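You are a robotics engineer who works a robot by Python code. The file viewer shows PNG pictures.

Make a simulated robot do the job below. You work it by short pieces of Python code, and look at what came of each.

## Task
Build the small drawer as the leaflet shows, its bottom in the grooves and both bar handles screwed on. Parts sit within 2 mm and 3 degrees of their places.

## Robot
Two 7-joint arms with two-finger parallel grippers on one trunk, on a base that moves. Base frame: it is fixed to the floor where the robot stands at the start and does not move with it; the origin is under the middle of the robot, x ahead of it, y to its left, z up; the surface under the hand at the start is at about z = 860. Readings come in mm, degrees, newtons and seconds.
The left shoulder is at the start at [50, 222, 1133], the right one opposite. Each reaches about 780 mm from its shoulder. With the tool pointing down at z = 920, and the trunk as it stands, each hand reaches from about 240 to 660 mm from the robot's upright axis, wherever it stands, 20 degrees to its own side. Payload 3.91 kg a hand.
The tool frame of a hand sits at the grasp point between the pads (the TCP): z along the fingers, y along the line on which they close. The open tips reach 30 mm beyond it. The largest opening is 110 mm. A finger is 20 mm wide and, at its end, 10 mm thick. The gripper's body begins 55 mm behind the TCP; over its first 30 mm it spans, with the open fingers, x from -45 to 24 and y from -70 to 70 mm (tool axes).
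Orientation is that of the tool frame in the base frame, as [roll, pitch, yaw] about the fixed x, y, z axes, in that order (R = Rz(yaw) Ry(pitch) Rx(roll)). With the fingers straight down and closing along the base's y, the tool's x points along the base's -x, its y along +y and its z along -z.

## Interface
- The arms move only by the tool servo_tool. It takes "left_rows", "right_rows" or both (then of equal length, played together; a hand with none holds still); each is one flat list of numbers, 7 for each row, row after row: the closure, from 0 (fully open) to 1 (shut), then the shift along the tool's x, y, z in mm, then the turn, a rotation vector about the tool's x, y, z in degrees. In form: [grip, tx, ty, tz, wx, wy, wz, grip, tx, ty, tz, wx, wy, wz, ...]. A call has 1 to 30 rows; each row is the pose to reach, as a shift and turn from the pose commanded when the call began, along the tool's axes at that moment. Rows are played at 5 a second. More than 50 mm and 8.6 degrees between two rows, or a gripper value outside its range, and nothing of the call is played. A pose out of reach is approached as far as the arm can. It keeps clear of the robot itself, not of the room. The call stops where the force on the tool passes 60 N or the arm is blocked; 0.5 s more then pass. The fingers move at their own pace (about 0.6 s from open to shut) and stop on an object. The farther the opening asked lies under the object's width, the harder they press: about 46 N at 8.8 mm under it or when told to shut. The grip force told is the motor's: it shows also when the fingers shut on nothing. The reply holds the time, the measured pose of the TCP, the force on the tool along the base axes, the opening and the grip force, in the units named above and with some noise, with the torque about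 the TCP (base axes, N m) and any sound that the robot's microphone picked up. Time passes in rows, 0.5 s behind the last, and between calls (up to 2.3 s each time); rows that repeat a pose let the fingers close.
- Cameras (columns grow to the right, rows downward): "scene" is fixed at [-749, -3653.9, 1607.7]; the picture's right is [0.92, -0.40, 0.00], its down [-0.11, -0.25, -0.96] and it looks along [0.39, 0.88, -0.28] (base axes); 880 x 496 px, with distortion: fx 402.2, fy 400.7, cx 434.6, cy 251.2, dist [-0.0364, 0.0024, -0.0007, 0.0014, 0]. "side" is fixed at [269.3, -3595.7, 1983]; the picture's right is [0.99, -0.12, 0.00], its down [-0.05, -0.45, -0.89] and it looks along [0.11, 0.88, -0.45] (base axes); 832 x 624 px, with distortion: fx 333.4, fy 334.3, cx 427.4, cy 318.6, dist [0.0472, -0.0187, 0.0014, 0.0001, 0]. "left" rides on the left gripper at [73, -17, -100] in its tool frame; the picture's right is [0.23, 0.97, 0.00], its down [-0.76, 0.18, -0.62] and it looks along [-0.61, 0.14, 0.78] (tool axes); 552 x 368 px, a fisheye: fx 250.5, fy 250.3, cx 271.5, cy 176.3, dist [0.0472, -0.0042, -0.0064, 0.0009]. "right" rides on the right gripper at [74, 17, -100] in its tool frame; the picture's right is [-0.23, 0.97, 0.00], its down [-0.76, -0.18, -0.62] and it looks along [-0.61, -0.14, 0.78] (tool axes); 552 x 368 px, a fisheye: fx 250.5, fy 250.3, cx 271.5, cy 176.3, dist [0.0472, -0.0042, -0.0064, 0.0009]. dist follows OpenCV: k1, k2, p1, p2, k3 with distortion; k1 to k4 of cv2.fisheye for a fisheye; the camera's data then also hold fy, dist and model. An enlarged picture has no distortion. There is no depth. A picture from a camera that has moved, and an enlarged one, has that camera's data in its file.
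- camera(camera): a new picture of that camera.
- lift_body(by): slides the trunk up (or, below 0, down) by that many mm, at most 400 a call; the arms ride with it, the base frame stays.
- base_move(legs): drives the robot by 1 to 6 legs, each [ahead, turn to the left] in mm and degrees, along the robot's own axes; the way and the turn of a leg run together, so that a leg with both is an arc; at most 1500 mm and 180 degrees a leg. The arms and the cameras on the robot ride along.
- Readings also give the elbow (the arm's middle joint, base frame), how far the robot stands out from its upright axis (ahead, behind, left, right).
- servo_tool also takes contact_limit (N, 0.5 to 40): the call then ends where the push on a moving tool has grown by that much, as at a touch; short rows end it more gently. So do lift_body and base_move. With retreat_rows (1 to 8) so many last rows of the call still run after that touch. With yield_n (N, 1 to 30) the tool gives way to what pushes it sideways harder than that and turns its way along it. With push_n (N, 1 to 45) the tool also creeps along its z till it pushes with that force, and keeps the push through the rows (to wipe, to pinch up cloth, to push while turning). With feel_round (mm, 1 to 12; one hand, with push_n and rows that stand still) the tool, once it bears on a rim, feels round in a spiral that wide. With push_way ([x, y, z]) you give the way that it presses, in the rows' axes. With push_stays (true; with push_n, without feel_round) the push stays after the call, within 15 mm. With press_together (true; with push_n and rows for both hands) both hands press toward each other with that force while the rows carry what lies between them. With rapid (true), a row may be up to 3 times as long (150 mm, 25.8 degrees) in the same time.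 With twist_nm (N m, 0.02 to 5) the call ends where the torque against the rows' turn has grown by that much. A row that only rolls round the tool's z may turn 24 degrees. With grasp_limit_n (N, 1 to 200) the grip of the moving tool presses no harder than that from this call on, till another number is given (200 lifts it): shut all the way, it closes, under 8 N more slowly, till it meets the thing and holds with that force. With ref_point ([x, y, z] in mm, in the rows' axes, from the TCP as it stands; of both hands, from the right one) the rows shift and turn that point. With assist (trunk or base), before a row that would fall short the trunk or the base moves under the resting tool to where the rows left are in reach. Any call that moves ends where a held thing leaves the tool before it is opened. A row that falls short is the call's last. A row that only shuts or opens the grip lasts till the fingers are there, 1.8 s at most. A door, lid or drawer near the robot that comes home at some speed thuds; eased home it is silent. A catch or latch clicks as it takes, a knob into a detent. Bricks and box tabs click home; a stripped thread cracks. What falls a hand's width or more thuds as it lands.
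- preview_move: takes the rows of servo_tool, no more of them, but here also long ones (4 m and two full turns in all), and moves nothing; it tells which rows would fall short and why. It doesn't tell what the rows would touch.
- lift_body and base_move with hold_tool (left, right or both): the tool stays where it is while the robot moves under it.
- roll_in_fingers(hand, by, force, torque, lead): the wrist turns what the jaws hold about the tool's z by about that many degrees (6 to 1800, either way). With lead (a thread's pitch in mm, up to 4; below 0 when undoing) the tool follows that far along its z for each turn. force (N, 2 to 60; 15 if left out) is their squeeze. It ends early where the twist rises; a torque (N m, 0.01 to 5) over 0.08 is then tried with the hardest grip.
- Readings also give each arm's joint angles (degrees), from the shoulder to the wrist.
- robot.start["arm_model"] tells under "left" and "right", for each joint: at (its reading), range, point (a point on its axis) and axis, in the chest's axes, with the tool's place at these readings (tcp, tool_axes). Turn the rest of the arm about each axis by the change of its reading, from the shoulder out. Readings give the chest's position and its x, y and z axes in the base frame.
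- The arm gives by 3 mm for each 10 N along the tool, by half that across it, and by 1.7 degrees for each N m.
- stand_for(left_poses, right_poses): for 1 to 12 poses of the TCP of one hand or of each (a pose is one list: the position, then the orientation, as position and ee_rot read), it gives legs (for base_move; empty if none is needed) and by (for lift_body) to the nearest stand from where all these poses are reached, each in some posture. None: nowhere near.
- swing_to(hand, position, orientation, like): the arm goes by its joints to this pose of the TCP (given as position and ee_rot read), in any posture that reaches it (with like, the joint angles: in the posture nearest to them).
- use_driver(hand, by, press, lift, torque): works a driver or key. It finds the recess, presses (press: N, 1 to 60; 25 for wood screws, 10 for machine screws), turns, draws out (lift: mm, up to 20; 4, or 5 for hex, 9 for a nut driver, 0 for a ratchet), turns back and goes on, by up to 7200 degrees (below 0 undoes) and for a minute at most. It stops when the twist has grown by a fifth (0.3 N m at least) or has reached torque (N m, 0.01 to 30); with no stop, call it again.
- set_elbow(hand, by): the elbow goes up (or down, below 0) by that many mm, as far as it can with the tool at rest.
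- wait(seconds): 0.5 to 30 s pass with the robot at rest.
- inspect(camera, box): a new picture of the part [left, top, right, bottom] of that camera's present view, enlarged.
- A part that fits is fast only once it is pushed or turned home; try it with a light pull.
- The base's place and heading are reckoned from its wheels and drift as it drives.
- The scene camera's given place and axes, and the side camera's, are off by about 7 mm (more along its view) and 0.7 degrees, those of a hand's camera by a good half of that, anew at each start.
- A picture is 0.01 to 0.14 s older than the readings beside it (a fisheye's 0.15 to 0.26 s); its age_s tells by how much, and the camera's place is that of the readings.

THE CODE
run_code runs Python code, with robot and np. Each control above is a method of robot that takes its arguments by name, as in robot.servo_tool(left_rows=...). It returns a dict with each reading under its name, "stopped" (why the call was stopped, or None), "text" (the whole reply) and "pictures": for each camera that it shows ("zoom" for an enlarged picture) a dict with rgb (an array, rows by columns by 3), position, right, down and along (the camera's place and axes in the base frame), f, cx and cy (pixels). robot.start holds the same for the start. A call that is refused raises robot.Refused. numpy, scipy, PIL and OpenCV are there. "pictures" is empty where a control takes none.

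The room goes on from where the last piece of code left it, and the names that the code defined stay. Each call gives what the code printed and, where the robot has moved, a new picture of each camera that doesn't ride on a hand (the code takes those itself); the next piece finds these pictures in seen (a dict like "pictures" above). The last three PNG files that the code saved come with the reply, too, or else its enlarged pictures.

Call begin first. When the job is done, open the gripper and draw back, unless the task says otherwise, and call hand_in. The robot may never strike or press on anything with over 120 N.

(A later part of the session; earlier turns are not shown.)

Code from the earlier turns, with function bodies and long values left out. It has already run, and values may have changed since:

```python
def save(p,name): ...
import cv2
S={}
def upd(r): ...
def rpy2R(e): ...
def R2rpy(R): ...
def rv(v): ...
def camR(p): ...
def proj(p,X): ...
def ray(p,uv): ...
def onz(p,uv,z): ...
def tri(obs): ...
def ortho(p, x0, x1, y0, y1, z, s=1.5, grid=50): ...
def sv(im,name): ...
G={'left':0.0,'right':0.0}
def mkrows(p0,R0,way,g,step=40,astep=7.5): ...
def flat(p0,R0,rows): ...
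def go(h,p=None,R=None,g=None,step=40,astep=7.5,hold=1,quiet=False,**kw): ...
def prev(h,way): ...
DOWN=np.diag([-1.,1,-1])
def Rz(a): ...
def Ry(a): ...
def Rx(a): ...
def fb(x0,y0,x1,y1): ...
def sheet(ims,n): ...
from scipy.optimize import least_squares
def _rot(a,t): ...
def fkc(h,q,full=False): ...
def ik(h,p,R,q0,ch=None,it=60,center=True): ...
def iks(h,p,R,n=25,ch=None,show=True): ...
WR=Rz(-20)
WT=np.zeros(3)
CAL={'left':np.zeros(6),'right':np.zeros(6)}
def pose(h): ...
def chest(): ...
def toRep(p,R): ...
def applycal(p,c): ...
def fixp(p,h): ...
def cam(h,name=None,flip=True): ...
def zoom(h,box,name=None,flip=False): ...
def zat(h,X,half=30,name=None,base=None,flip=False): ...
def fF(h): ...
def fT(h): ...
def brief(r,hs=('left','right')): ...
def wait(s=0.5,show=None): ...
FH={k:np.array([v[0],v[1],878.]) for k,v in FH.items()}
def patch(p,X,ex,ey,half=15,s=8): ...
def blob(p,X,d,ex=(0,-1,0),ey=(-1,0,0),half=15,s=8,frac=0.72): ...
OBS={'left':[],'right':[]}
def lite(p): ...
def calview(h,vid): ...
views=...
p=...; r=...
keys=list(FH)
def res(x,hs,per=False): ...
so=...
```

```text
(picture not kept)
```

```python
hs=['left','right']; PTS={k:so.x[12+3*i:15+3*i] for i,k in enumerate(keys)}
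for j,h in enumerate(hs):
    c=so.x[6*j:6*j+6]; d={}
    for vid,k,p,uv in OBS[h]:
        q=applycal(p,c); d.setdefault(vid,[]).append((k,np.round(onz(q,uv,PTS[k][2])-PTS[k],1)[:2].tolist()))
    for v in d: print(v,d[v])
CAL['left']=so.x[:6].copy(); CAL['right']=so.x[6:12].copy()
def T2W(h,X,tool=None):
    p,R=tool or pose(h); return np.array(X,float)@R.T+p
def W2T(h,X,tool=None):
    p,R=tool or pose(h); return (np.array(X,float)-p)@R
def mark(p,Xs,im=None,col=(255,0,0),size=9):
    im=p['rgb'].copy() if im is None else im
    for u,v in proj(p,Xs):
        if abs(u)<1e4 and abs(v)<1e4: cv2.drawMarker(im,(int(round(u)),int(round(v))),col,cv2.MARKER_CROSS,size,1)
    return im
ims=[]
for h in hs:
    wait(); b=cam(h); w=S[h+'_gripper_width']/2
    for sgn in(-1,1):
        Xs=T2W(h,[(10,sgn*w,30),(-10,sgn*w,30),(10,sgn*(w+10),30),(10,sgn*w,0),(-10,sgn*w,0)])
        z=zat(h,T2W(h,(0,sgn*w,20)),35,base=b); ims.append(mark(z,Xs))
sv(sheet(ims,2),'f.png')
```

```text
0 [('D1', [0.1, 1.4]), ('D2', [0.2, 1.3]), ('H1', [0.2, 1.3]), ('H2', [0.5, 1.2]), ('H4', [0.8, 0.7]), ('D3', [1.0, 0.2]), ('D4', [0.8, 0.0])]
1 [('D1', [0.3, 0.5]), ('D2', [0.4, 0.6]), ('H1', [0.3, 0.5]), ('H3', [0.3, 0.1])]
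2 [('D1', [-0.5, 0.0]), ('D2', [-0.5, -0.0]), ('H1', [-0.6, -0.1]), ('H2', [-0.6, 0.0]), ('H3', [-0.7, 0.4])]
3 [('H1', [-0.1, 0.2]), ('H2', [-0.1, 0.5]), ('H3', [-0.0, 1.2])]
4 [('D1', [-1.0, -3.3]), ('D2', [-0.8, -3.3]), ('H1', [-0.9, -2.9]), ('H2', [-0.6, -2.5])]
5 [('D1', [0.2, -1.9]), ('D2', [0.3, -2.0]), ('H1', [0.2, -1.6])]
6 [('D1', [-0.0, -0.5]), ('D2', [0.1, -0.6]), ('H1', [0.1, -0.3]), ('H3', [0.7, -0.8])]
7 [('D1', [0.1, 0.5]), ('D2', [-0.0, 0.4]), ('H1', [0.3, 0.4]), ('H2', [0.7, -0.1]), ('H3', [1.0, -0.6]), ('H4', [1.1, -1.0])]
8 [('D1', [0.2, -0.1]), ('D2', [0.3, -0.1]), ('H1', [0.1, 0.0]), ('H2', [-0.1, 0.3]), ('H3', [-0.3, 0.4]), ('H4', [-0.6, 0.5]), ('D3', [-0.5, -0.1]), ('D4', [-0.6, -0.1])]
9 [('D1', [-0.3, 0.4]), ('D2', [-0.3, 0.6]), ('H1', [-0.3, 0.5]), ('H2', [-0.1, 0.3]), ('H4', [0.1, -0.7])]
10 [('D1', [0.7, -0.5]), ('D2', [0.8, -0.4]), ('H1', [0.6, -0.3]), ('H2', [0.7, -0.1]), ('H3', [0.7, 0.1]), ('H4', [0.7, 0.1]), ('D4', [0.7, -0.1])]
100 [('D1', [-1.2, 0.6]), ('D2', [-1.2, 0.4]), ('H1', [-1.1, 0.6]), ('H3', [-0.8, 0.8]), ('H4', [-0.8, 0.9]), ('D3', [-0.7, 0.8]), ('D4', [-0.8, 0.9])]
101 [('H2', [0.3, 0.8]), ('H3', [0.2, 0.8]), ('H4', [0.0, 1.0]), ('D3', [0.1, 1.1]), ('D4', [0.1, 1.2])]
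102 [('H2', [0.1, -0.9]), ('H3', [0.1, -0.5]), ('H4', [0.0, -0.2]), ('D3', [0.0, 0.1]), ('D4', [0.1, 0.1])]
103 [('H2', [-0.6, 0.7]), ('H3', [-0.5, 0.7]), ('H4', [-0.4, 0.4])]
104 [('H3', [-0.5, -0.3]), ('H4', [-0.4, 0.0]), ('D3', [-0.3, -0.2]), ('D4', [-0.4, -0.2])]
105 [('H3', [0.4, -0.3]), ('H4', [0.6, -0.7]), ('D3', [0.7, -1.2]), ('D4', [0.3, -1.1])]
106 [('H2', [0.2, -0.7]), ('H4', [0.1, -0.4]), ('D3', [0.0, -0.5]), ('D4', [-0.0, -0.4])]
107 [('H1', [-0.2, -0.4]), ('H2', [-0.4, -0.7]), ('H3', [-0.7, -0.6]), ('H4', [-1.2, -0.2]), ('D3', [-1.0, -0.0]), ('D4', [-1.0, -0.0])]
108 [('H1', [-0.0, 0.6]), ('H2', [-0.1, 0.2]), ('H3', [-0.2, 0.0]), ('H4', [-0.4, -0.2]), ('D3', [-0.4, -0.0]), ('D4', [-0.4, -0.0])]
109 [('H1', [0.1, -0.5]), ('H3', [0.3, -0.2]), ('H4', [0.3, 0.0]), ('D3', [0.4, -0.1]), ('D4', [0.3, 0.0])]
110 [('D1', [0.2, -0.3]), ('D2', [0.2, -0.4]), ('H1', [0.2, -0.3]), ('H2', [0.2, -0.3]), ('H3', [0.2, -0.1]), ('H4', [0.1, 0.0]), ('D3', [0.1, -0.1]), ('D4', [0.0, -0.0])]
at 99 s; pictures: scene, side, f.png
```

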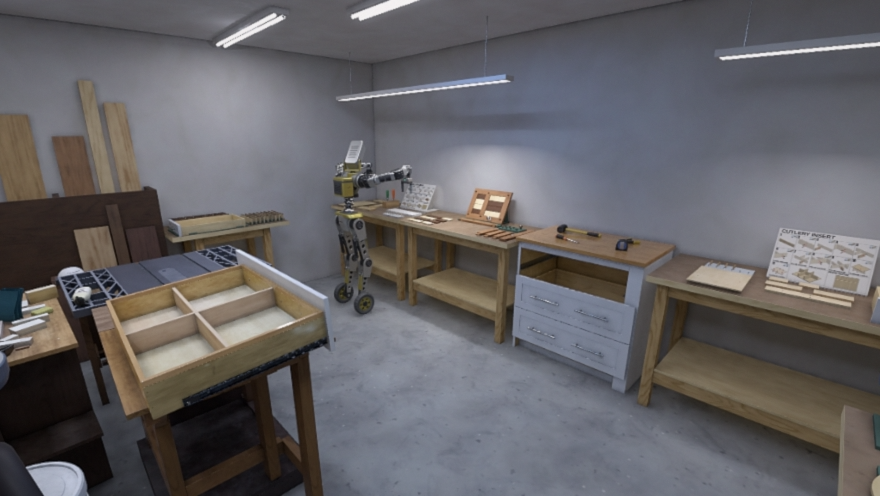

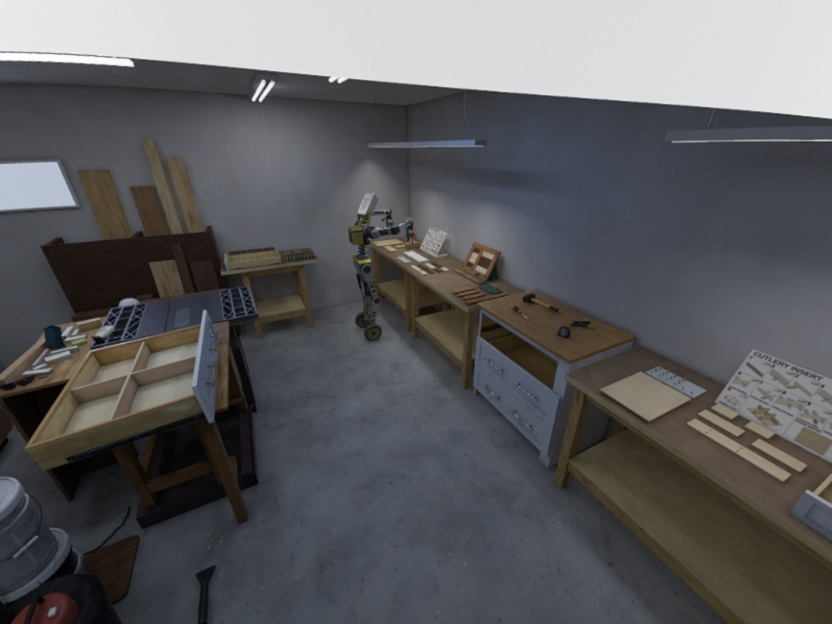

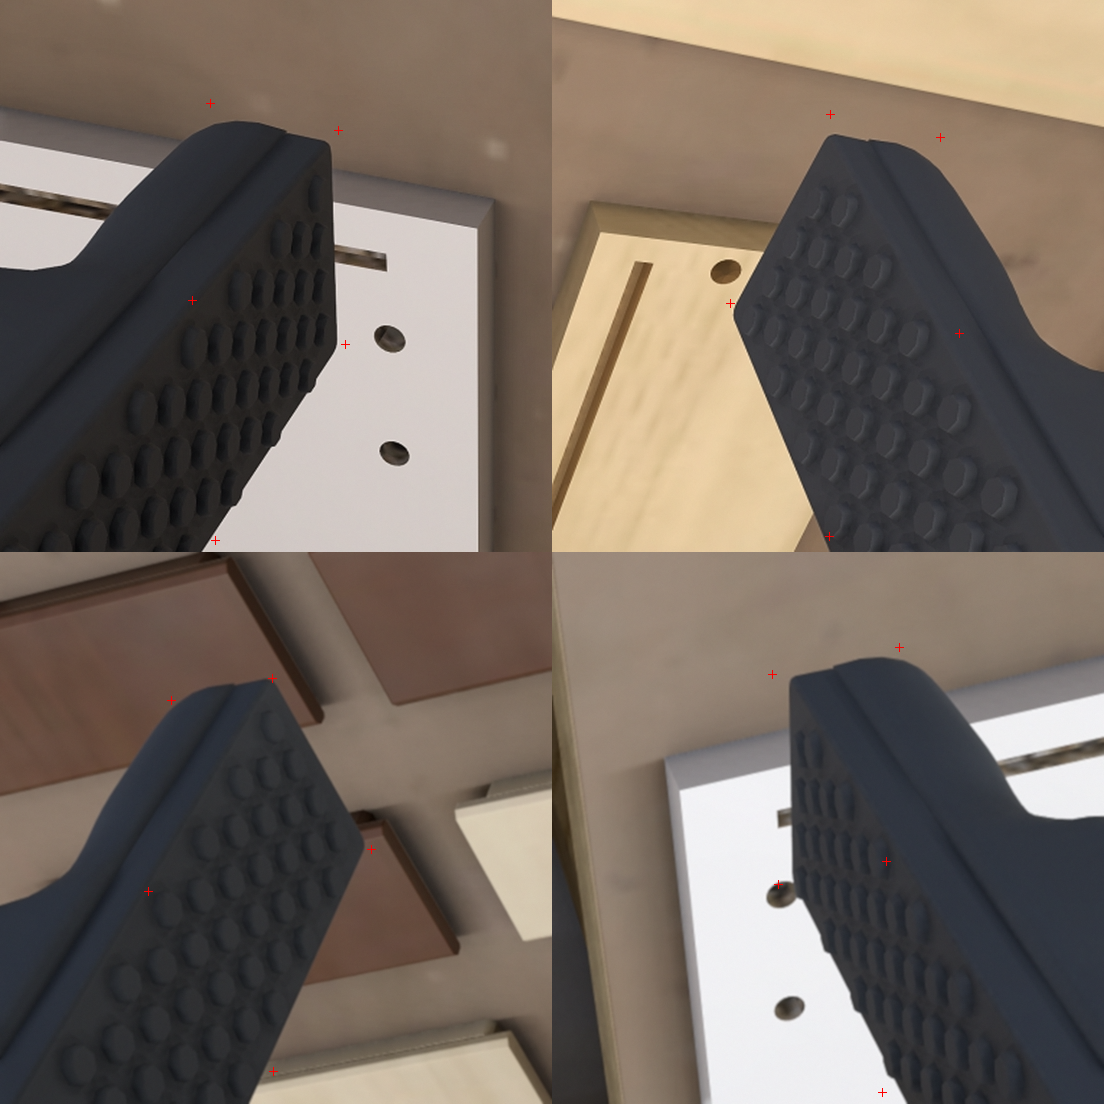

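```python
def hires(h,x0,x1,y0,y1,z,s=2.0,grid=50,half=60):
    # ortho picture stitched from enlarged tiles
    b=cam(h); H=int((x1-x0)*s); W=int((y1-y0)*s)
    xs=x1-(np.arange(H)+.5)/s; ys=y1-(np.arange(W)+.5)/s; XX,YY=np.meshgrid(xs,ys,indexing='ij')
    P=np.stack([XX.ravel(),YY.ravel(),np.full(XX.size,z)],1); uv=proj(b,P)
    im=ortho(b,x0,x1,y0,y1,z,s,0).reshape(-1,3); st=int(half*1.4)
    ok=(uv[:,0]>30)&(uv[:,0]<522)&(uv[:,1]>0)&(uv[:,1]<260); ti=(uv//st).astype(int)
    for t in {tuple(x) for x in ti[ok][::37]}:
        cu,cv=np.clip((t[0]+.5)*st,half,552-half),np.clip((t[1]+.5)*st,half,368-half)
        zp=zoom(h,[cu-half,cv-half,cu+half,cv+half]); m=np.where((ti[:,0]==t[0])&(ti[:,1]==t[1]))[0]
        o=ortho(zp,x0,x1,y0,y1,z,s,0).reshape(-1,3); q=proj(zp,P[m]); hh,ww=zp['rgb'].shape[:2]
        m=m[(q[:,0]>1)&(q[:,0]<ww-2)&(q[:,1]>1)&(q[:,1]<hh-2)]; im[m]=o[m]
    im=np.ascontiguousarray(im.reshape(H,W,3))
    if grid:
        for x in np.arange(np.ceil(x0/grid)*grid,x1,grid):
            v=int((x1-x)*s); cv2.putText(im,str(int(x)),(2,v+4),0,0.4,(255,0,0),1)
            for y in np.arange(np.ceil(y0/grid)*grid,y1,grid): cv2.drawMarker(im,(int((y1-y)*s),v),(255,0,0),0,5,1)
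        for y in np.arange(np.ceil(y0/grid)*grid,y1,grid): cv2.putText(im,str(int(y)),(int((y1-y)*s)-12,12),0,0.4,(255,0,0),1)
    return im
go('left',(430,480,1120),DOWN); wait()
sv(hires('left',360,760,250,950,874,1.8),'o1.png')
go('left',(560,520,1150),Rz(25)@DOWN); wait()
sv(hires('left',560,1060,250,1000,874,1.6),'o2.png')
```

```text
t=101 stop=None | l p=[ 430.6  478.3 1119.3] z=[-0.003 -0.002 -1.   ] x=[-1.  0.  0.] F=[ 0.8 -0.9 -0.1] T=[ 0.    0.   -0.03] w=110.1 g=0
t=103 stop=None | l p=[ 548.1  518.  1147.9] z=[-0.  0. -1.] x=[-0.92 -0.39  0.  ] F=[-0.1  0.3 -0.2] T=[0.   0.   0.02] w=110.1 g=0
   left hand out of reach, approached as far as the arm can: row 4 (row 4: the arm is stretched; short by 12.0 mm and 2.0 degrees)
at 104 s; pictures: scene, side, o1.png, o2.png
```

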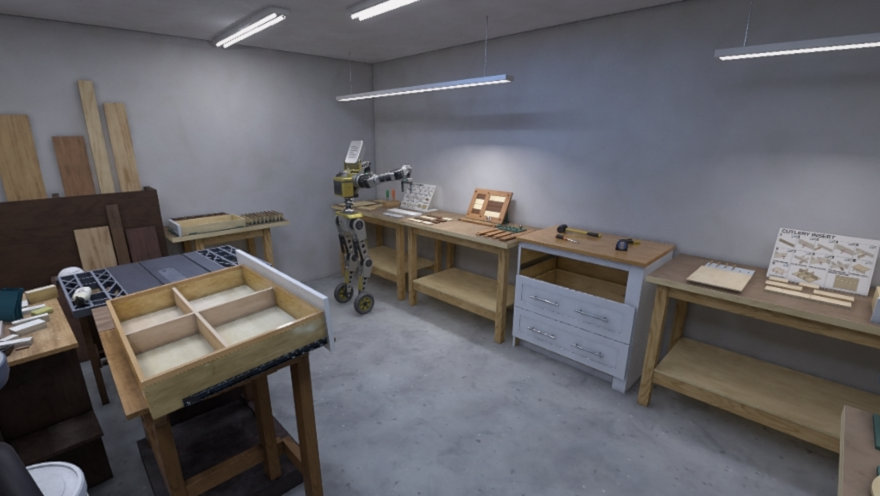

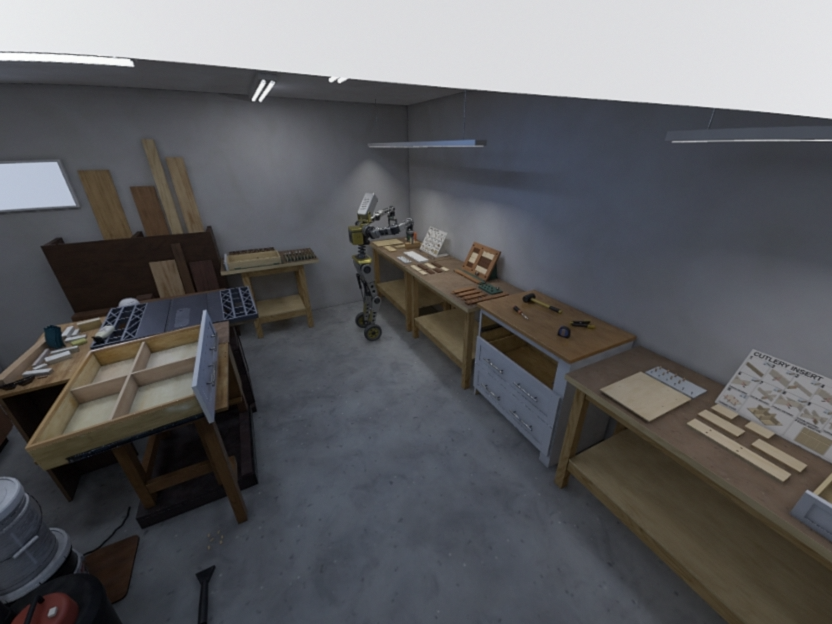

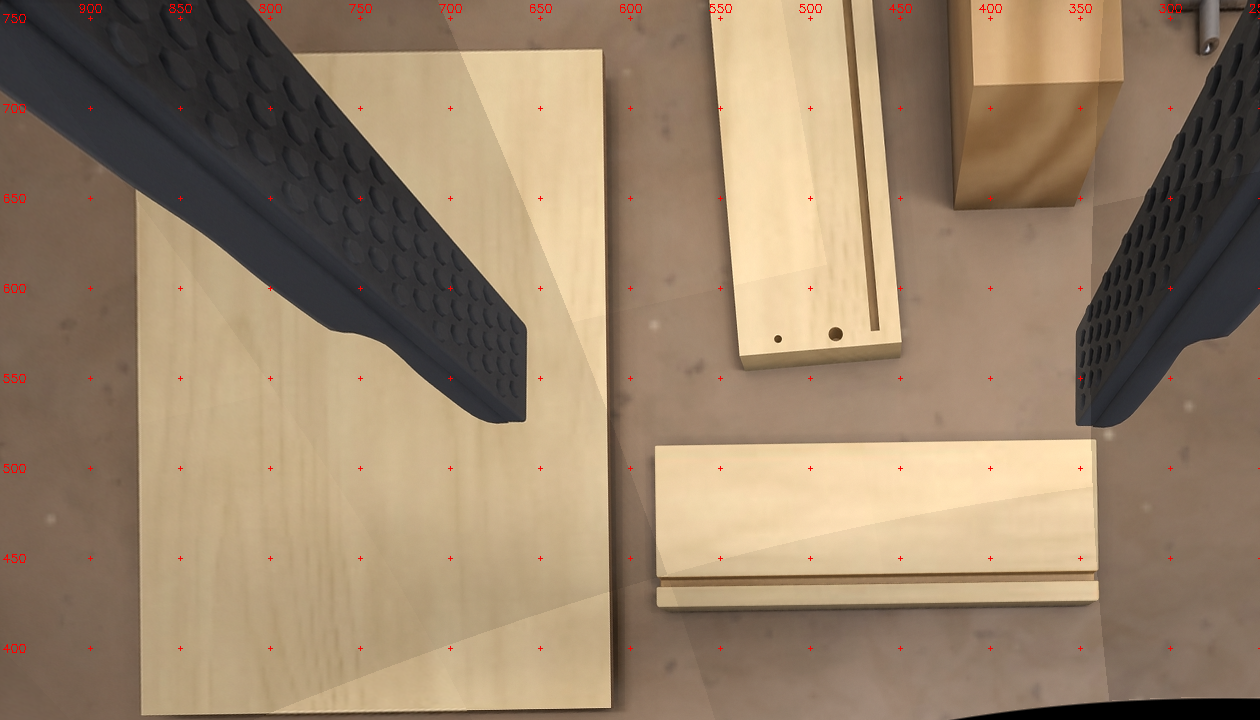

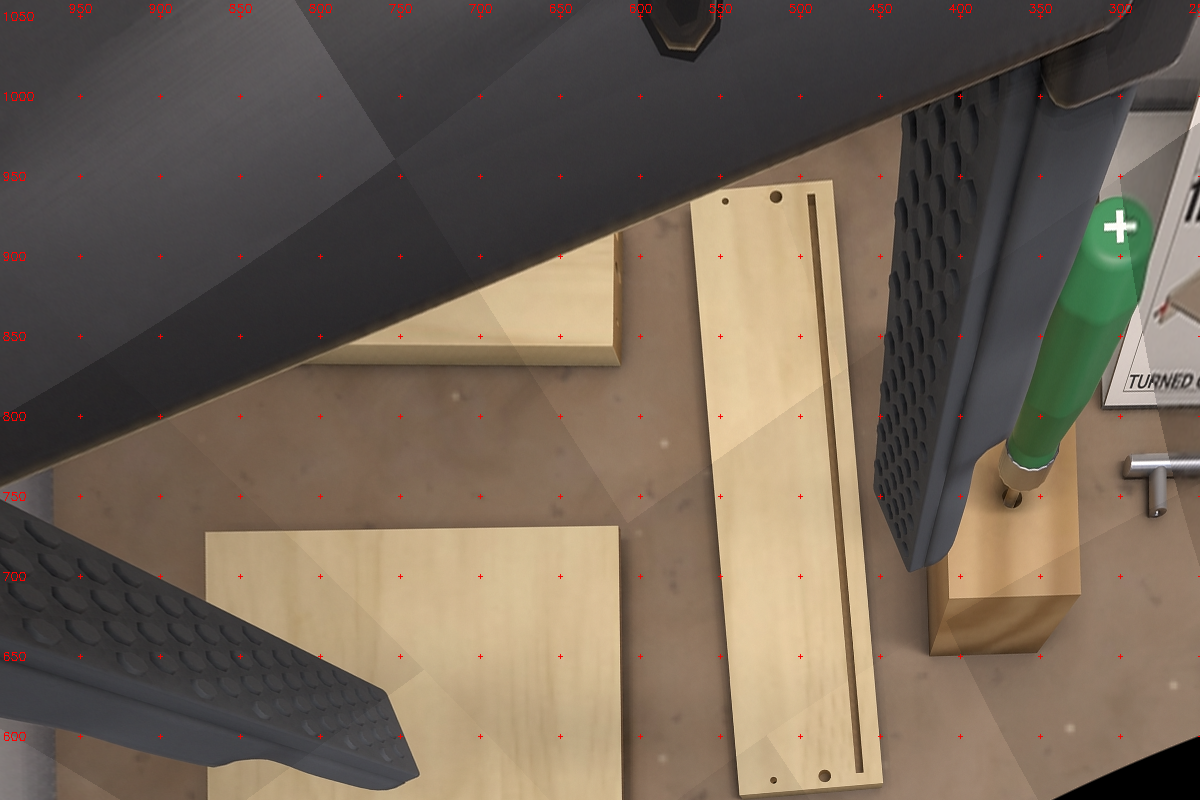

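```python
z=zoom('side',[368,232,418,262],'z1.png')
go('left',(430,260,960),Rz(90)@Ry(-15)@DOWN); wait()
z=zat('left',(468,341,868),50,'z2.png',flip=True); ZS1=z
z=zat('left',(560,650,868),70,'z3.png',flip=True)
```

```text
t=106 stop=None | l p=[426.8 260.6 961.9] z=[-0.003  0.259 -0.966] x=[ 0.   -0.97 -0.26] F=[-0.5 -0.2 -0.5] T=[0.   0.01 0.  ] w=110.1 g=0
at 107 s; pictures: scene, side, z1.png, z2.png, z3.png
```

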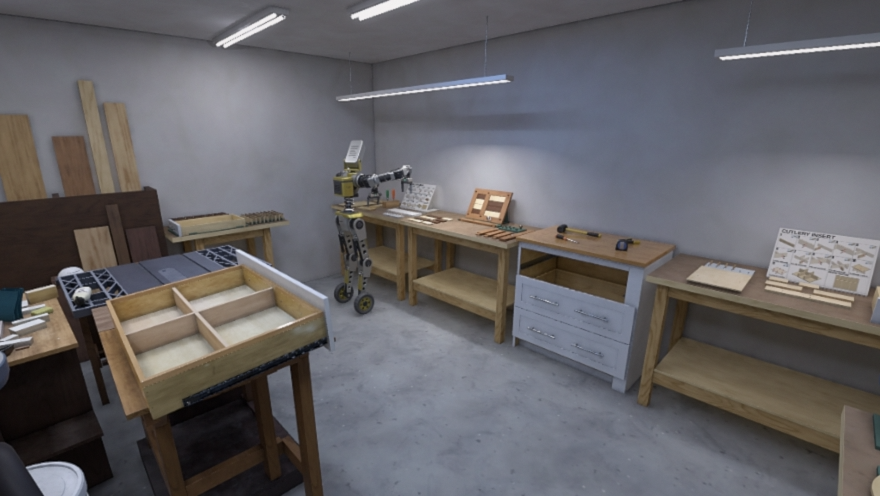

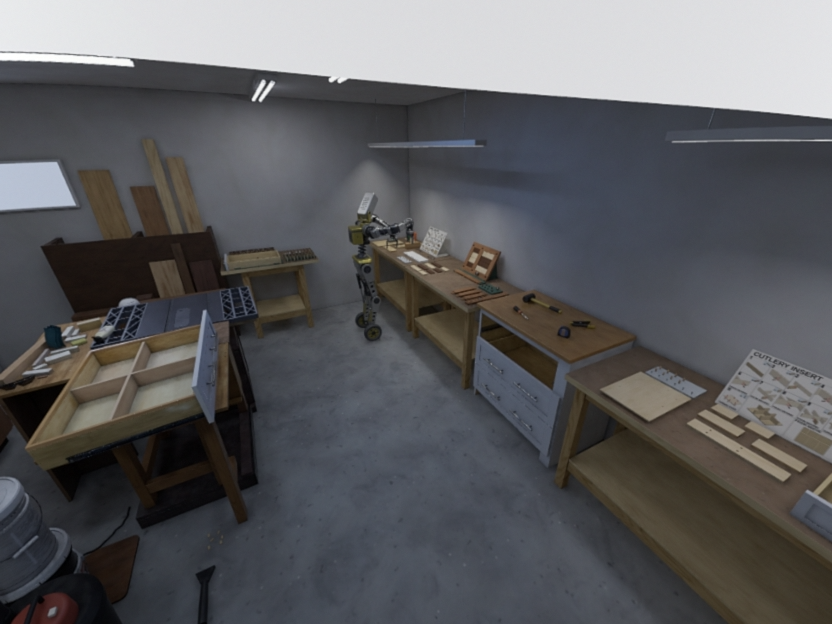

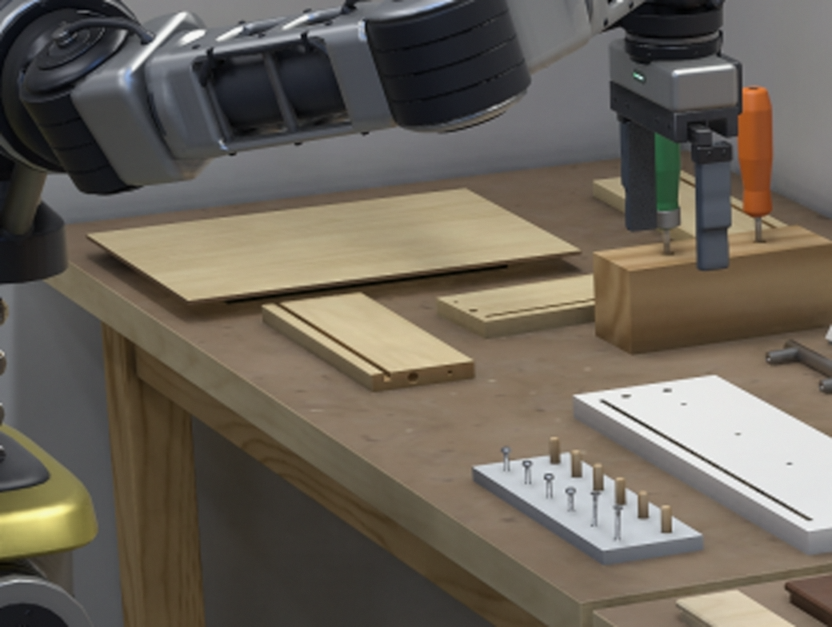

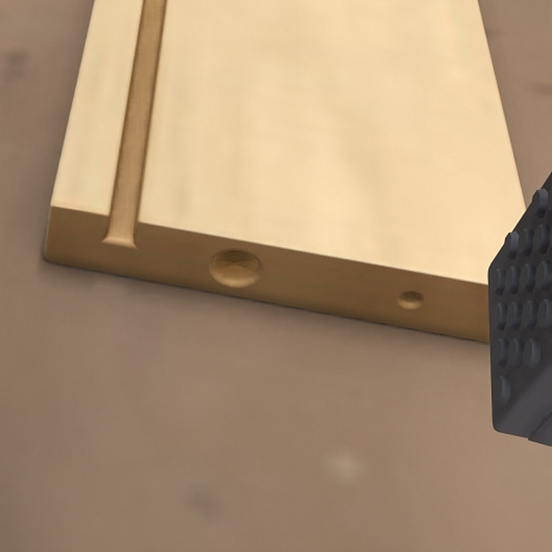

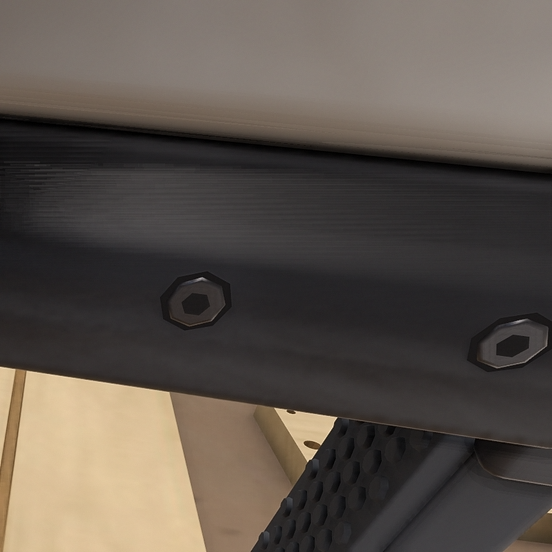

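```python
go('left',(400,300,1170),DOWN,quiet=True)
def base():
    x,y,a=S['robot x, y, heading']; p=WR@np.array([x,y,0.])+WT; return np.array([p[0],p[1],a+np.degrees(np.arctan2(WR[1,0],WR[0,0]))])
r=upd(robot.base_move(legs=[[120,0]])); brief(r); print(base())
go('left',(560,370,1080),Ry(-30)@DOWN); wait()
A1=zoom('left',[170,10,390,230],'z1.png',True)
go('left',(720,215,1120),Rz(70)@Ry(-15)@DOWN); wait()
A2=zoom('left',[150,0,400,240],'z2.png',True); cam('left','l.png');
```

```text
t=112 stop=None | l p=[ 520.1  299.6 1168.6] z=[ 0.002 -0.002 -1.   ] x=[-1. -0. -0.] F=[ 0.8  0.5 -0.7] T=[-0.   -0.01  0.01] w=110.1 g=0 | r p=[ 538.4 -298.7 1149.7] z=[ 0.     0.003 -1.   ] x=[-1.    0.01  0.  ] F=[ 0.3 -0.7 -0.9] T=[-0.01  0.    0.02] w=110.1 g=0
[117.88  -0.97   0.1 ]
t=113 stop=None | l p=[ 561.   369.7 1079.6] z=[ 0.498  0.004 -0.867] x=[-0.87  0.   -0.5 ] F=[-0.3 -0.6  0.4] T=[0.07 0.01 0.01] w=110.1 g=0
t=116 stop=None | l p=[ 718.6  214.8 1120.5] z=[ 0.087  0.244 -0.966] x=[-0.34 -0.91 -0.26] F=[ 0.2  0.5 -0.4] T=[-0.01  0.03 -0.03] w=110.1 g=0
at 117 s; pictures: scene, side, z1.png, z2.png, l.png
```

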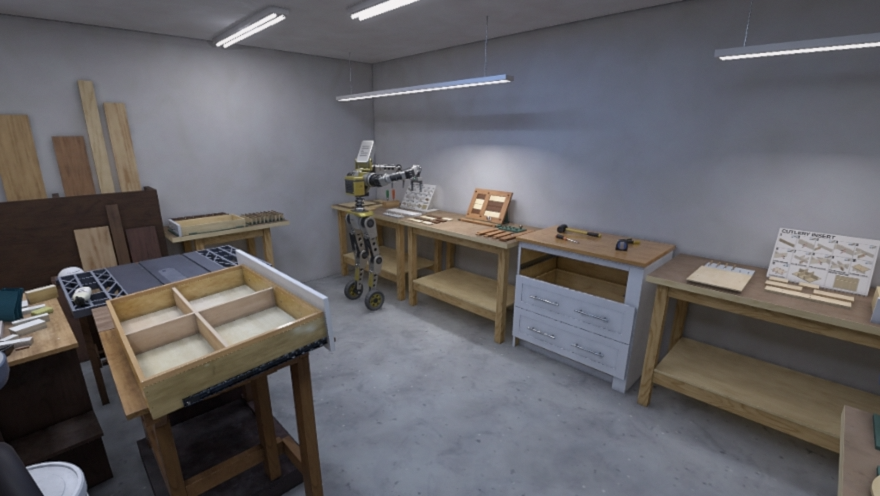

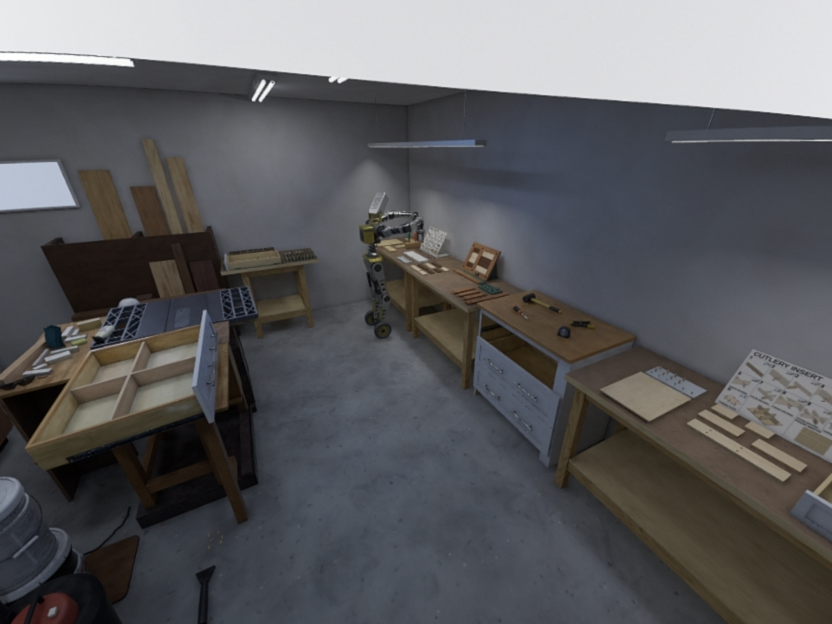

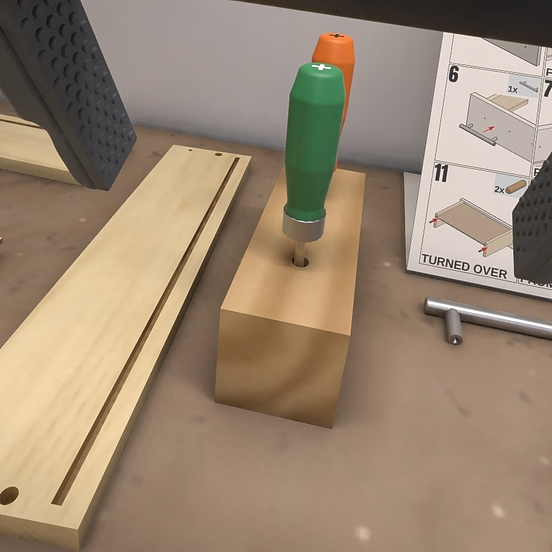

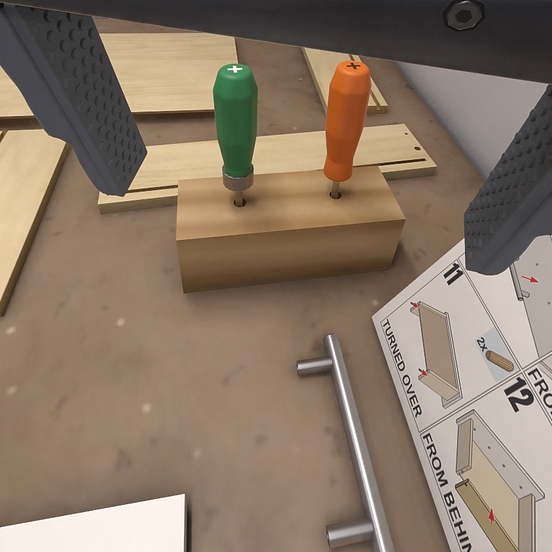

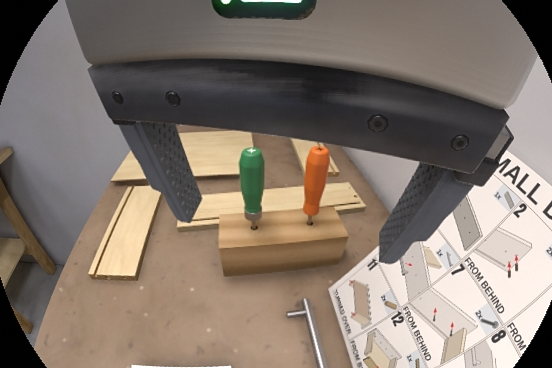

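```python
def fl(p,uv):
    H,W=p['rgb'].shape[:2]; return (p,(W-1-uv[0],H-1-uv[1]))
for n,a,b in [('gtop',(320.5,67),(234.5,68.5)),('otop',(337,35.5),(353,65)),('ghole',(301,262),(239.5,202.5)),('blk',(350,335),(177,239)),('blkb',(332,427),(183,292))]:
    print(n,tri([fl(A1,a),fl(A2,b)]))
print(onz(*fl(A2,(336,194)),930))
go('left',(620,330,1130),DOWN,quiet=True)
go('left',(680,385,1130),DOWN); wait()
A3=zoom('left',[170,0,390,220],'z1.png',True)
```

```text
gtop (array([ 709.85,  388.37, 1055.32]), [0.45, 0.45])
otop (array([ 794.48,  390.5 , 1055.25]), [0.75, 0.75])
ghole (array([712.1 , 385.28, 928.87]), [0.45, 0.45])
blk (array([661.67, 349.42, 929.1 ]), [0.78, 0.78])
blkb (array([660.74, 349.26, 860.24]), [0.14, 0.14])
[797.99 388.14 930.  ]
t=120 stop=None | l p=[ 679.6  385.3 1130.9] z=[-0.003  0.002 -1.   ] x=[-1. -0.  0.] F=[-0.2 -0.  -0.3] T=[ 0.04  0.01 -0.01] w=110.1 g=0
at 121 s; pictures: scene, side, z1.png
```

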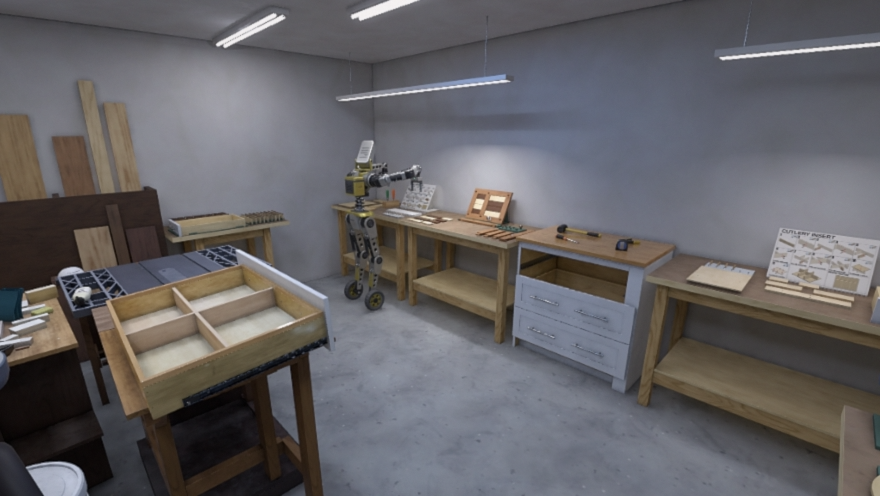

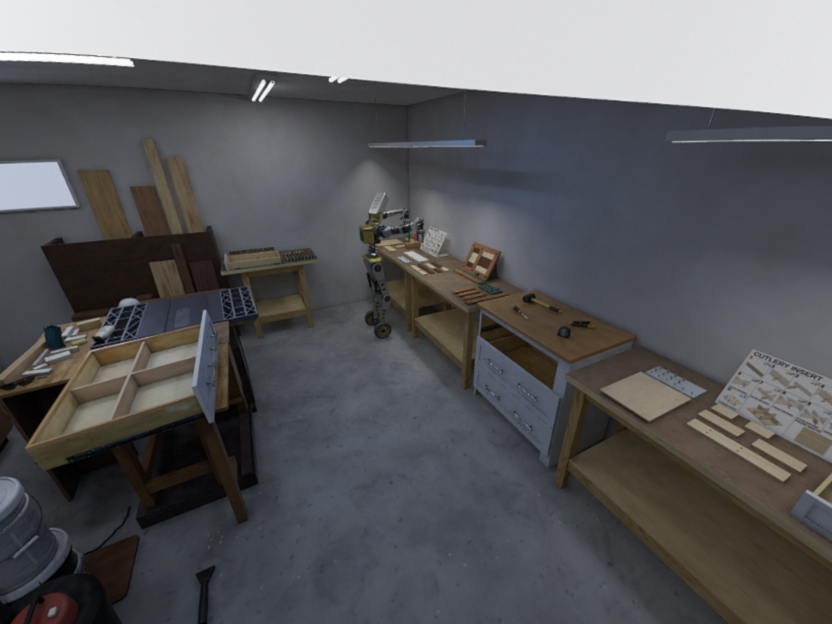

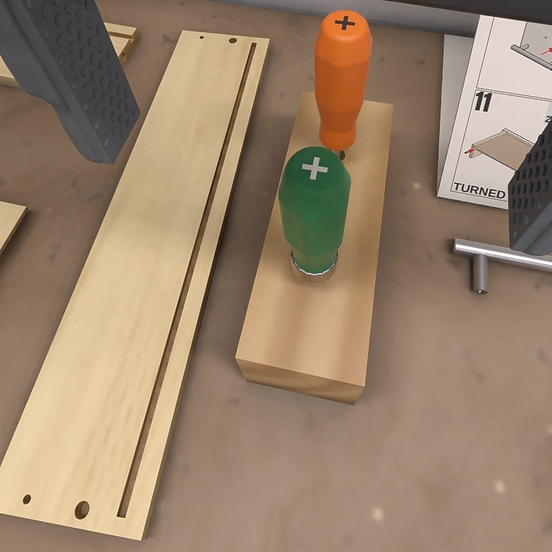

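```python
def plane(p,X,ex,ey,w,h,s=4,grid=10,lab=True):
    # picture of a plane: columns along ex, rows along ey (down), centred on X
    W=int(w*s);H=int(h*s); A,B=np.meshgrid((np.arange(W)+.5)/s-w/2,(np.arange(H)+.5)/s-h/2)
    P=np.array(X,float)+A.reshape(-1,1)*np.array(ex,float)+B.reshape(-1,1)*np.array(ey,float)
    uv=proj(p,P).astype(np.float32)
    im=cv2.remap(p['rgb'],uv[:,0].reshape(H,W),uv[:,1].reshape(H,W),cv2.INTER_CUBIC,borderMode=cv2.BORDER_CONSTANT)
    if grid:
        for a in np.arange(-(w/2//grid)*grid,w/2,grid):
            for b in np.arange(-(h/2//grid)*grid,h/2,grid):
                cv2.drawMarker(im,(int((a+w/2)*s),int((b+h/2)*s)),(255,0,0) if (a or b) else (0,0,255),0,5 if (a or b) else 11,1)
    return im
print(tri([fl(A1,(320.5,67)),fl(A2,(234.5,68.5)),fl(A3,(315,168))]))
a=plane(A1,(710,387,990),(0,-1,0),(0,0,-1),80,160,4); b=plane(A2,(752,388,990),(1,0,0),(0,0,-1),160,160,4)
sv(np.hstack([a,b]),'z1.png')
go('left',(480,100,1100),DOWN,quiet=True)
go('right',(480,-170,1080),Rz(90)@Ry(-50)@DOWN); wait()
b=cam('right','r.png'); z=zat('right',T2W('left',(20,0,-70)),110,base=b)
sv(plane(z,T2W('left',(0,0,-80)),-pose('left')[1][:,0],pose('left')[1][:,2],260,260,3,20),'z2.png')
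```

```text
(array([ 709.93,  388.49, 1055.31]), [0.51, 0.4, 0.15])
t=126 stop=None | r p=[ 480.3 -170.7 1079. ] z=[-0.006  0.766 -0.643] x=[-0.   -0.64 -0.77] F=[ 0.8 -0.3  0.4] T=[-0.02  0.01  0.02] w=110.1 g=0
at 127 s; pictures: scene, side, z1.png, r.png, z2.png
```

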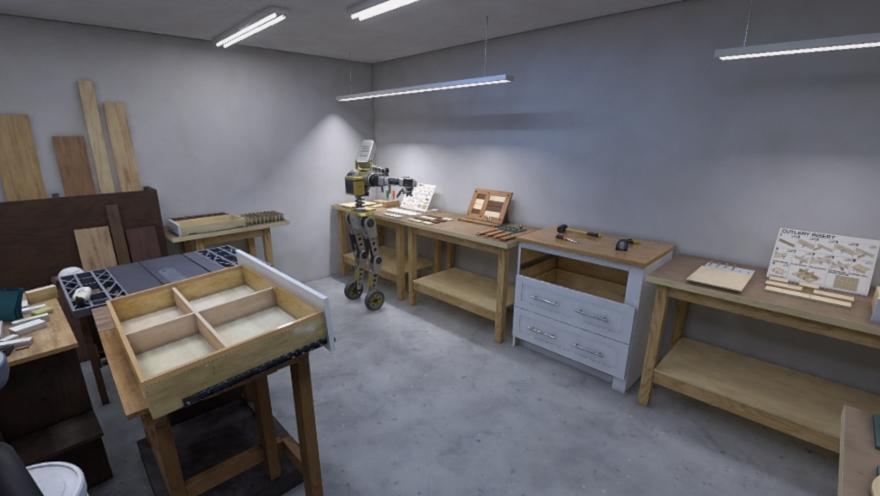

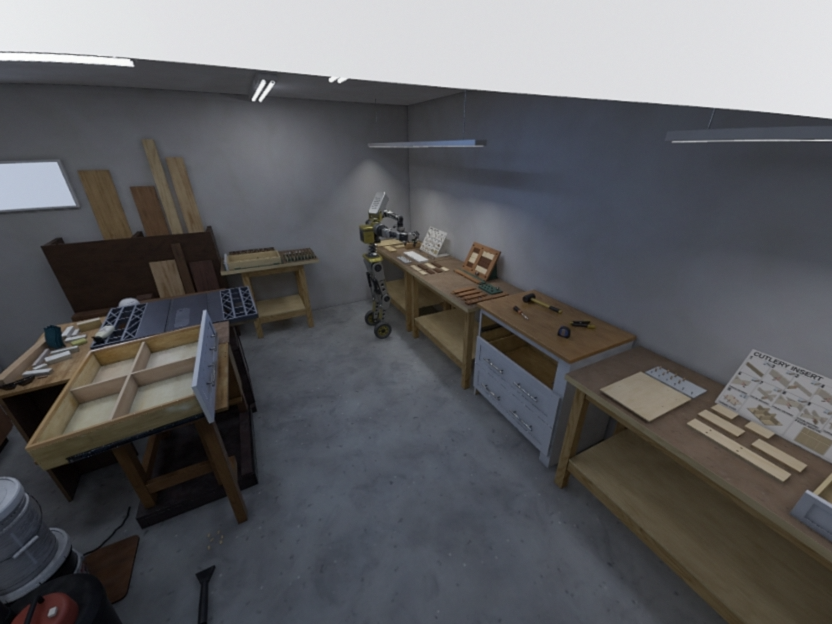

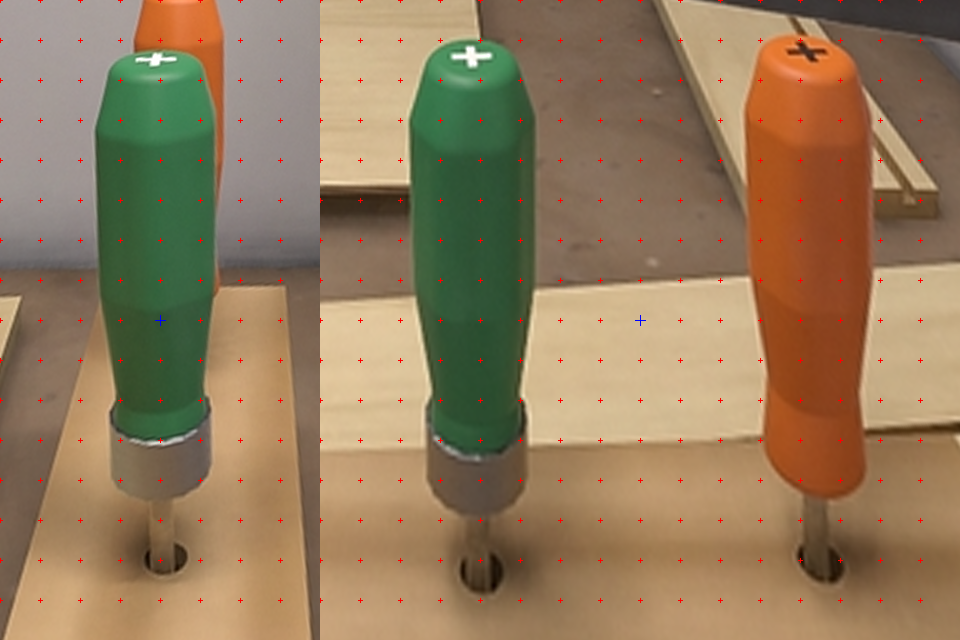

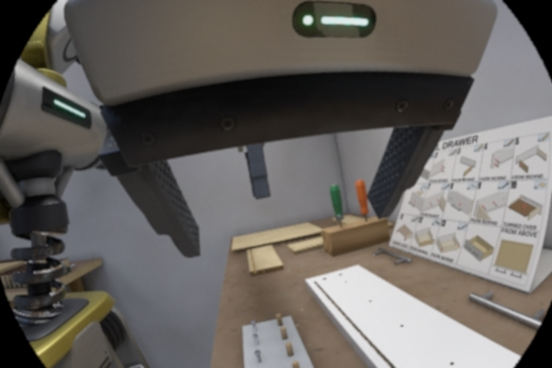

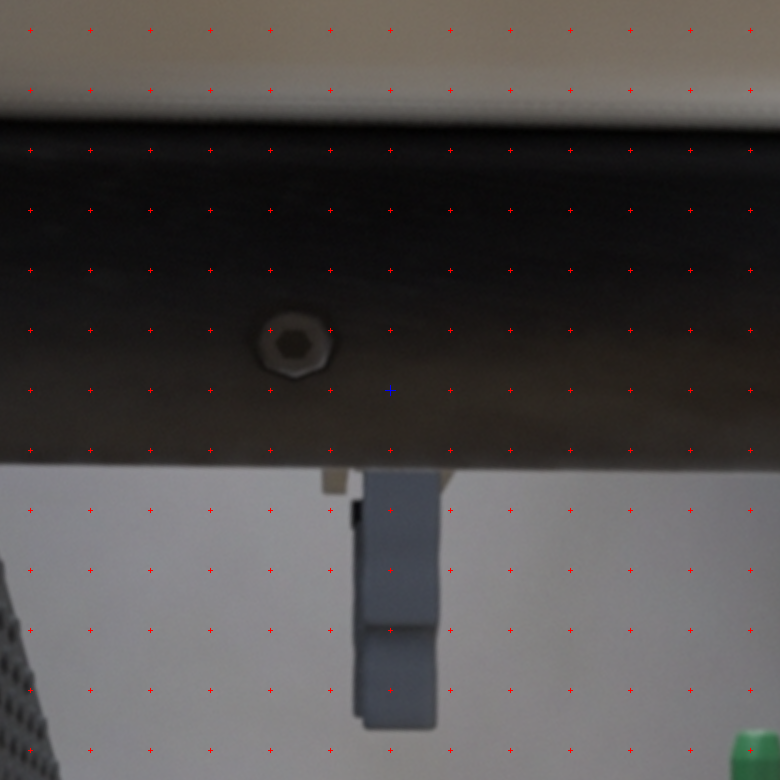

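```python
go('left',(480,300,1130),DOWN,quiet=True)
go('right',(480,-170,1050),DOWN,quiet=True)
go('right',(610,-170,960),DOWN); wait()
def holes(h,P,zt=None,show=True):
    b=cam(h); out={}
    for k,X in P.items():
        u,v=proj(b,X)[0]
        if not(40<u<512 and 20<v<230): continue
        z=zat(h,X,22,base=b); Y,dd,im=blob(z,X,8 if k[0]=='D' else 4.7)
        if Y is not None: out[k]=Y
    if show: print({k:(np.round(v[:2],2).tolist(),np.round((v-P[k])[:2],2).tolist()) for k,v in out.items()})
    return out
for k in PTS: PTS[k][2]=876.6
HR=holes('right',PTS)
go('right',(455,-140,960),DOWN); wait()
B1=zat('right',(470,-140,885),55,'z1.png',flip=True)
go('right',(450,-170,950),Rz(70)@Ry(-20)@DOWN); wait()
B2=zat('right',(455,-120,885),70,'z2.png',flip=True)
```

```text
t=134 stop=None | r p=[ 612.  -173.4  960.5] z=[ 0.    -0.002 -1.   ] x=[-1. -0.  0.] F=[0.4 0.1 0.2] T=[0.01 0.02 0.01] w=110.1 g=0
{'H2': ([616.37, 41.07], [0.74, 0.19]), 'H3': ([618.37, -47.05], [0.69, 0.21]), 'H4': ([620.56, -142.8], [0.73, 0.48]), 'D3': ([627.44, -184.88], [0.5, 0.83]), 'D4': ([591.75, -185.76], [0.73, 0.82])}
t=136 stop=None | r p=[ 453.1 -138.2  959.5] z=[ 0.     0.003 -1.   ] x=[-1.  0.  0.] F=[-0.1  0.4  0.2] T=[ 0.01 -0.03 -0.01] w=110.1 g=0
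t=139 stop=None | r p=[ 450.2 -168.9  948.5] z=[ 0.116  0.32  -0.94 ] x=[-0.33 -0.88 -0.34] F=[-0.7  0.6  0.1] T=[-0.   -0.01 -0.01] w=110.1 g=0
at 140 s; pictures: scene, side, z1.png, z2.png
```

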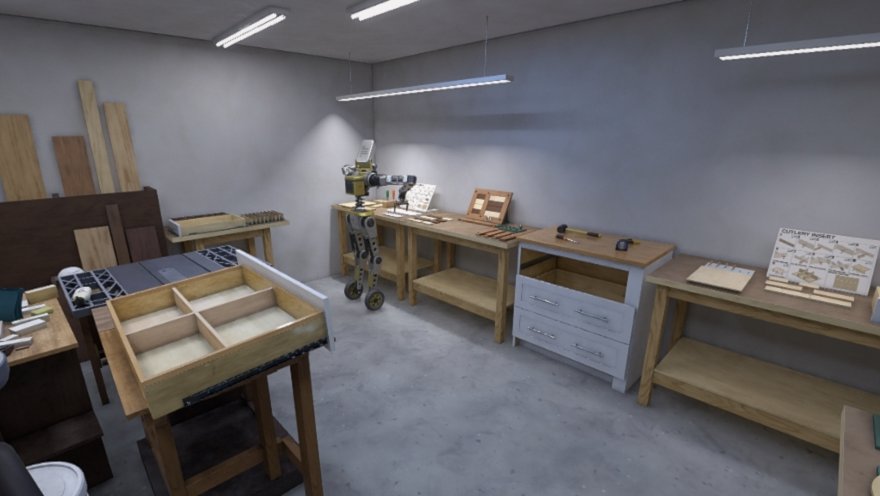

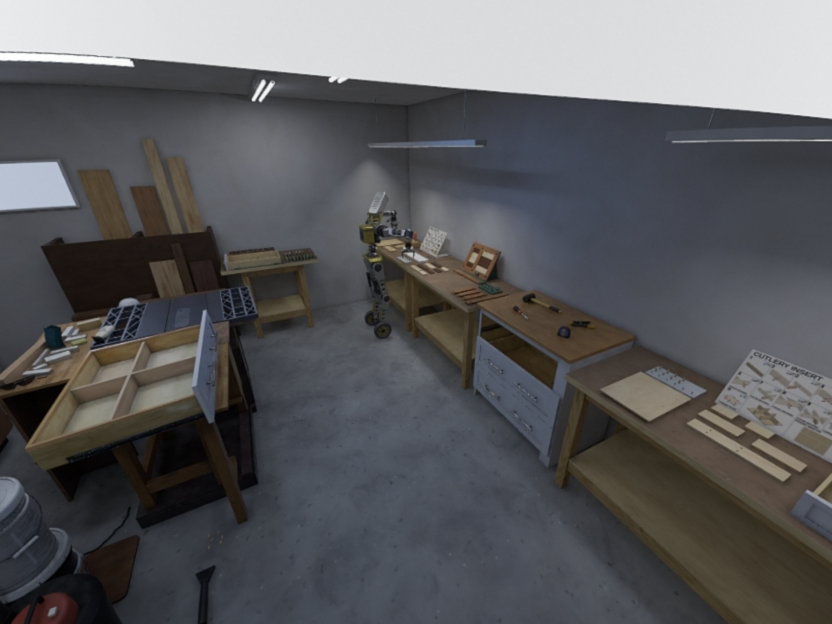

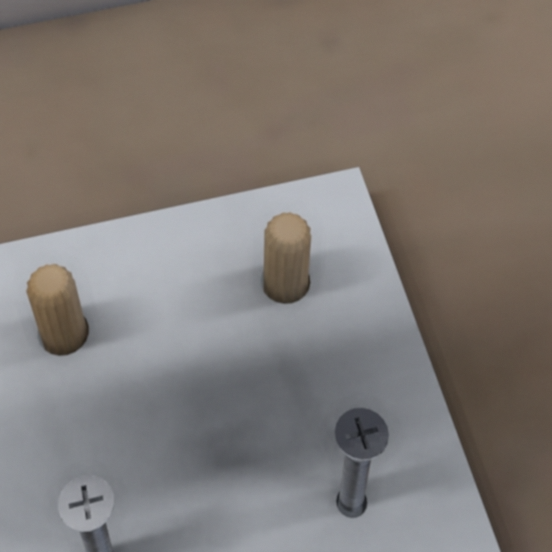

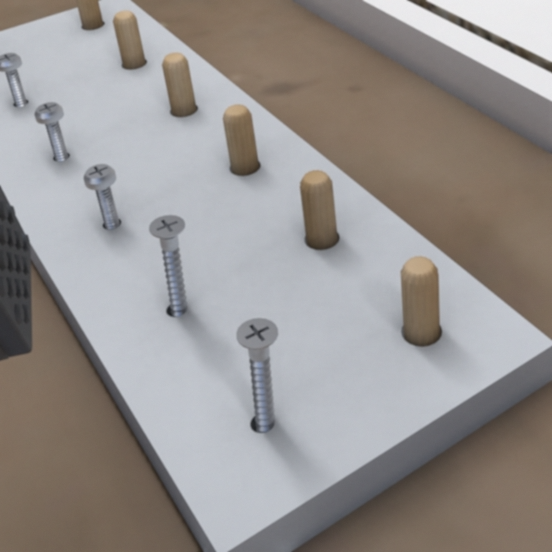

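```python
for n,a,b in [('d6',(288,228),(419.5,265.5)),('d5',(50.5,280),(316,177)),('w2',(362,433),(257.5,332)),('w1',(86,502),(167.5,226)),('d6hole',(287,283),(422,333)),('w2hole',(352,503),(262.5,424))]:
    print(n,tri([fl(B1,a),fl(B2,b)]))
for uv in [(237,110),(175.5,58),(125,15)]: print('dowel',onz(*fl(B2,uv),892.5))
for uv in [(100,174),(49,110),(10,60)]: print('ms',onz(*fl(B2,uv),890))
for uv in [(111,223),(61,156),(21,103)]: print('mshole',onz(*fl(B2,uv),871.5))
```

```text
d6 (array([ 474.25, -143.24,  888.46]), [0.35, 0.35])
d5 (array([ 473.58, -103.51,  888.67]), [0.37, 0.37])
w2 (array([ 436.23, -144.37,  893.89]), [0.44, 0.44])
w1 (array([ 435.59, -104.42,  893.64]), [0.4, 0.4])
d6hole (array([ 474.03, -143.41,  869.43]), [0.31, 0.31])
w2hole (array([ 434.18, -143.89,  869.6 ]), [0.33, 0.33])
dowel [470.91 -69.32 892.5 ]
dowel [470.25 -31.15 892.5 ]
dowel [469.67   7.86 892.5 ]
ms [432.19 -70.06 890.  ]
ms [431.57 -30.85 890.  ]
ms [431.18   7.48 890.  ]
mshole [432.62 -65.47 871.5 ]
mshole [432.07 -25.73 871.5 ]
mshole [431.4   13.55 871.5 ]
at 140 s; pictures: none, as the robot has not moved
```

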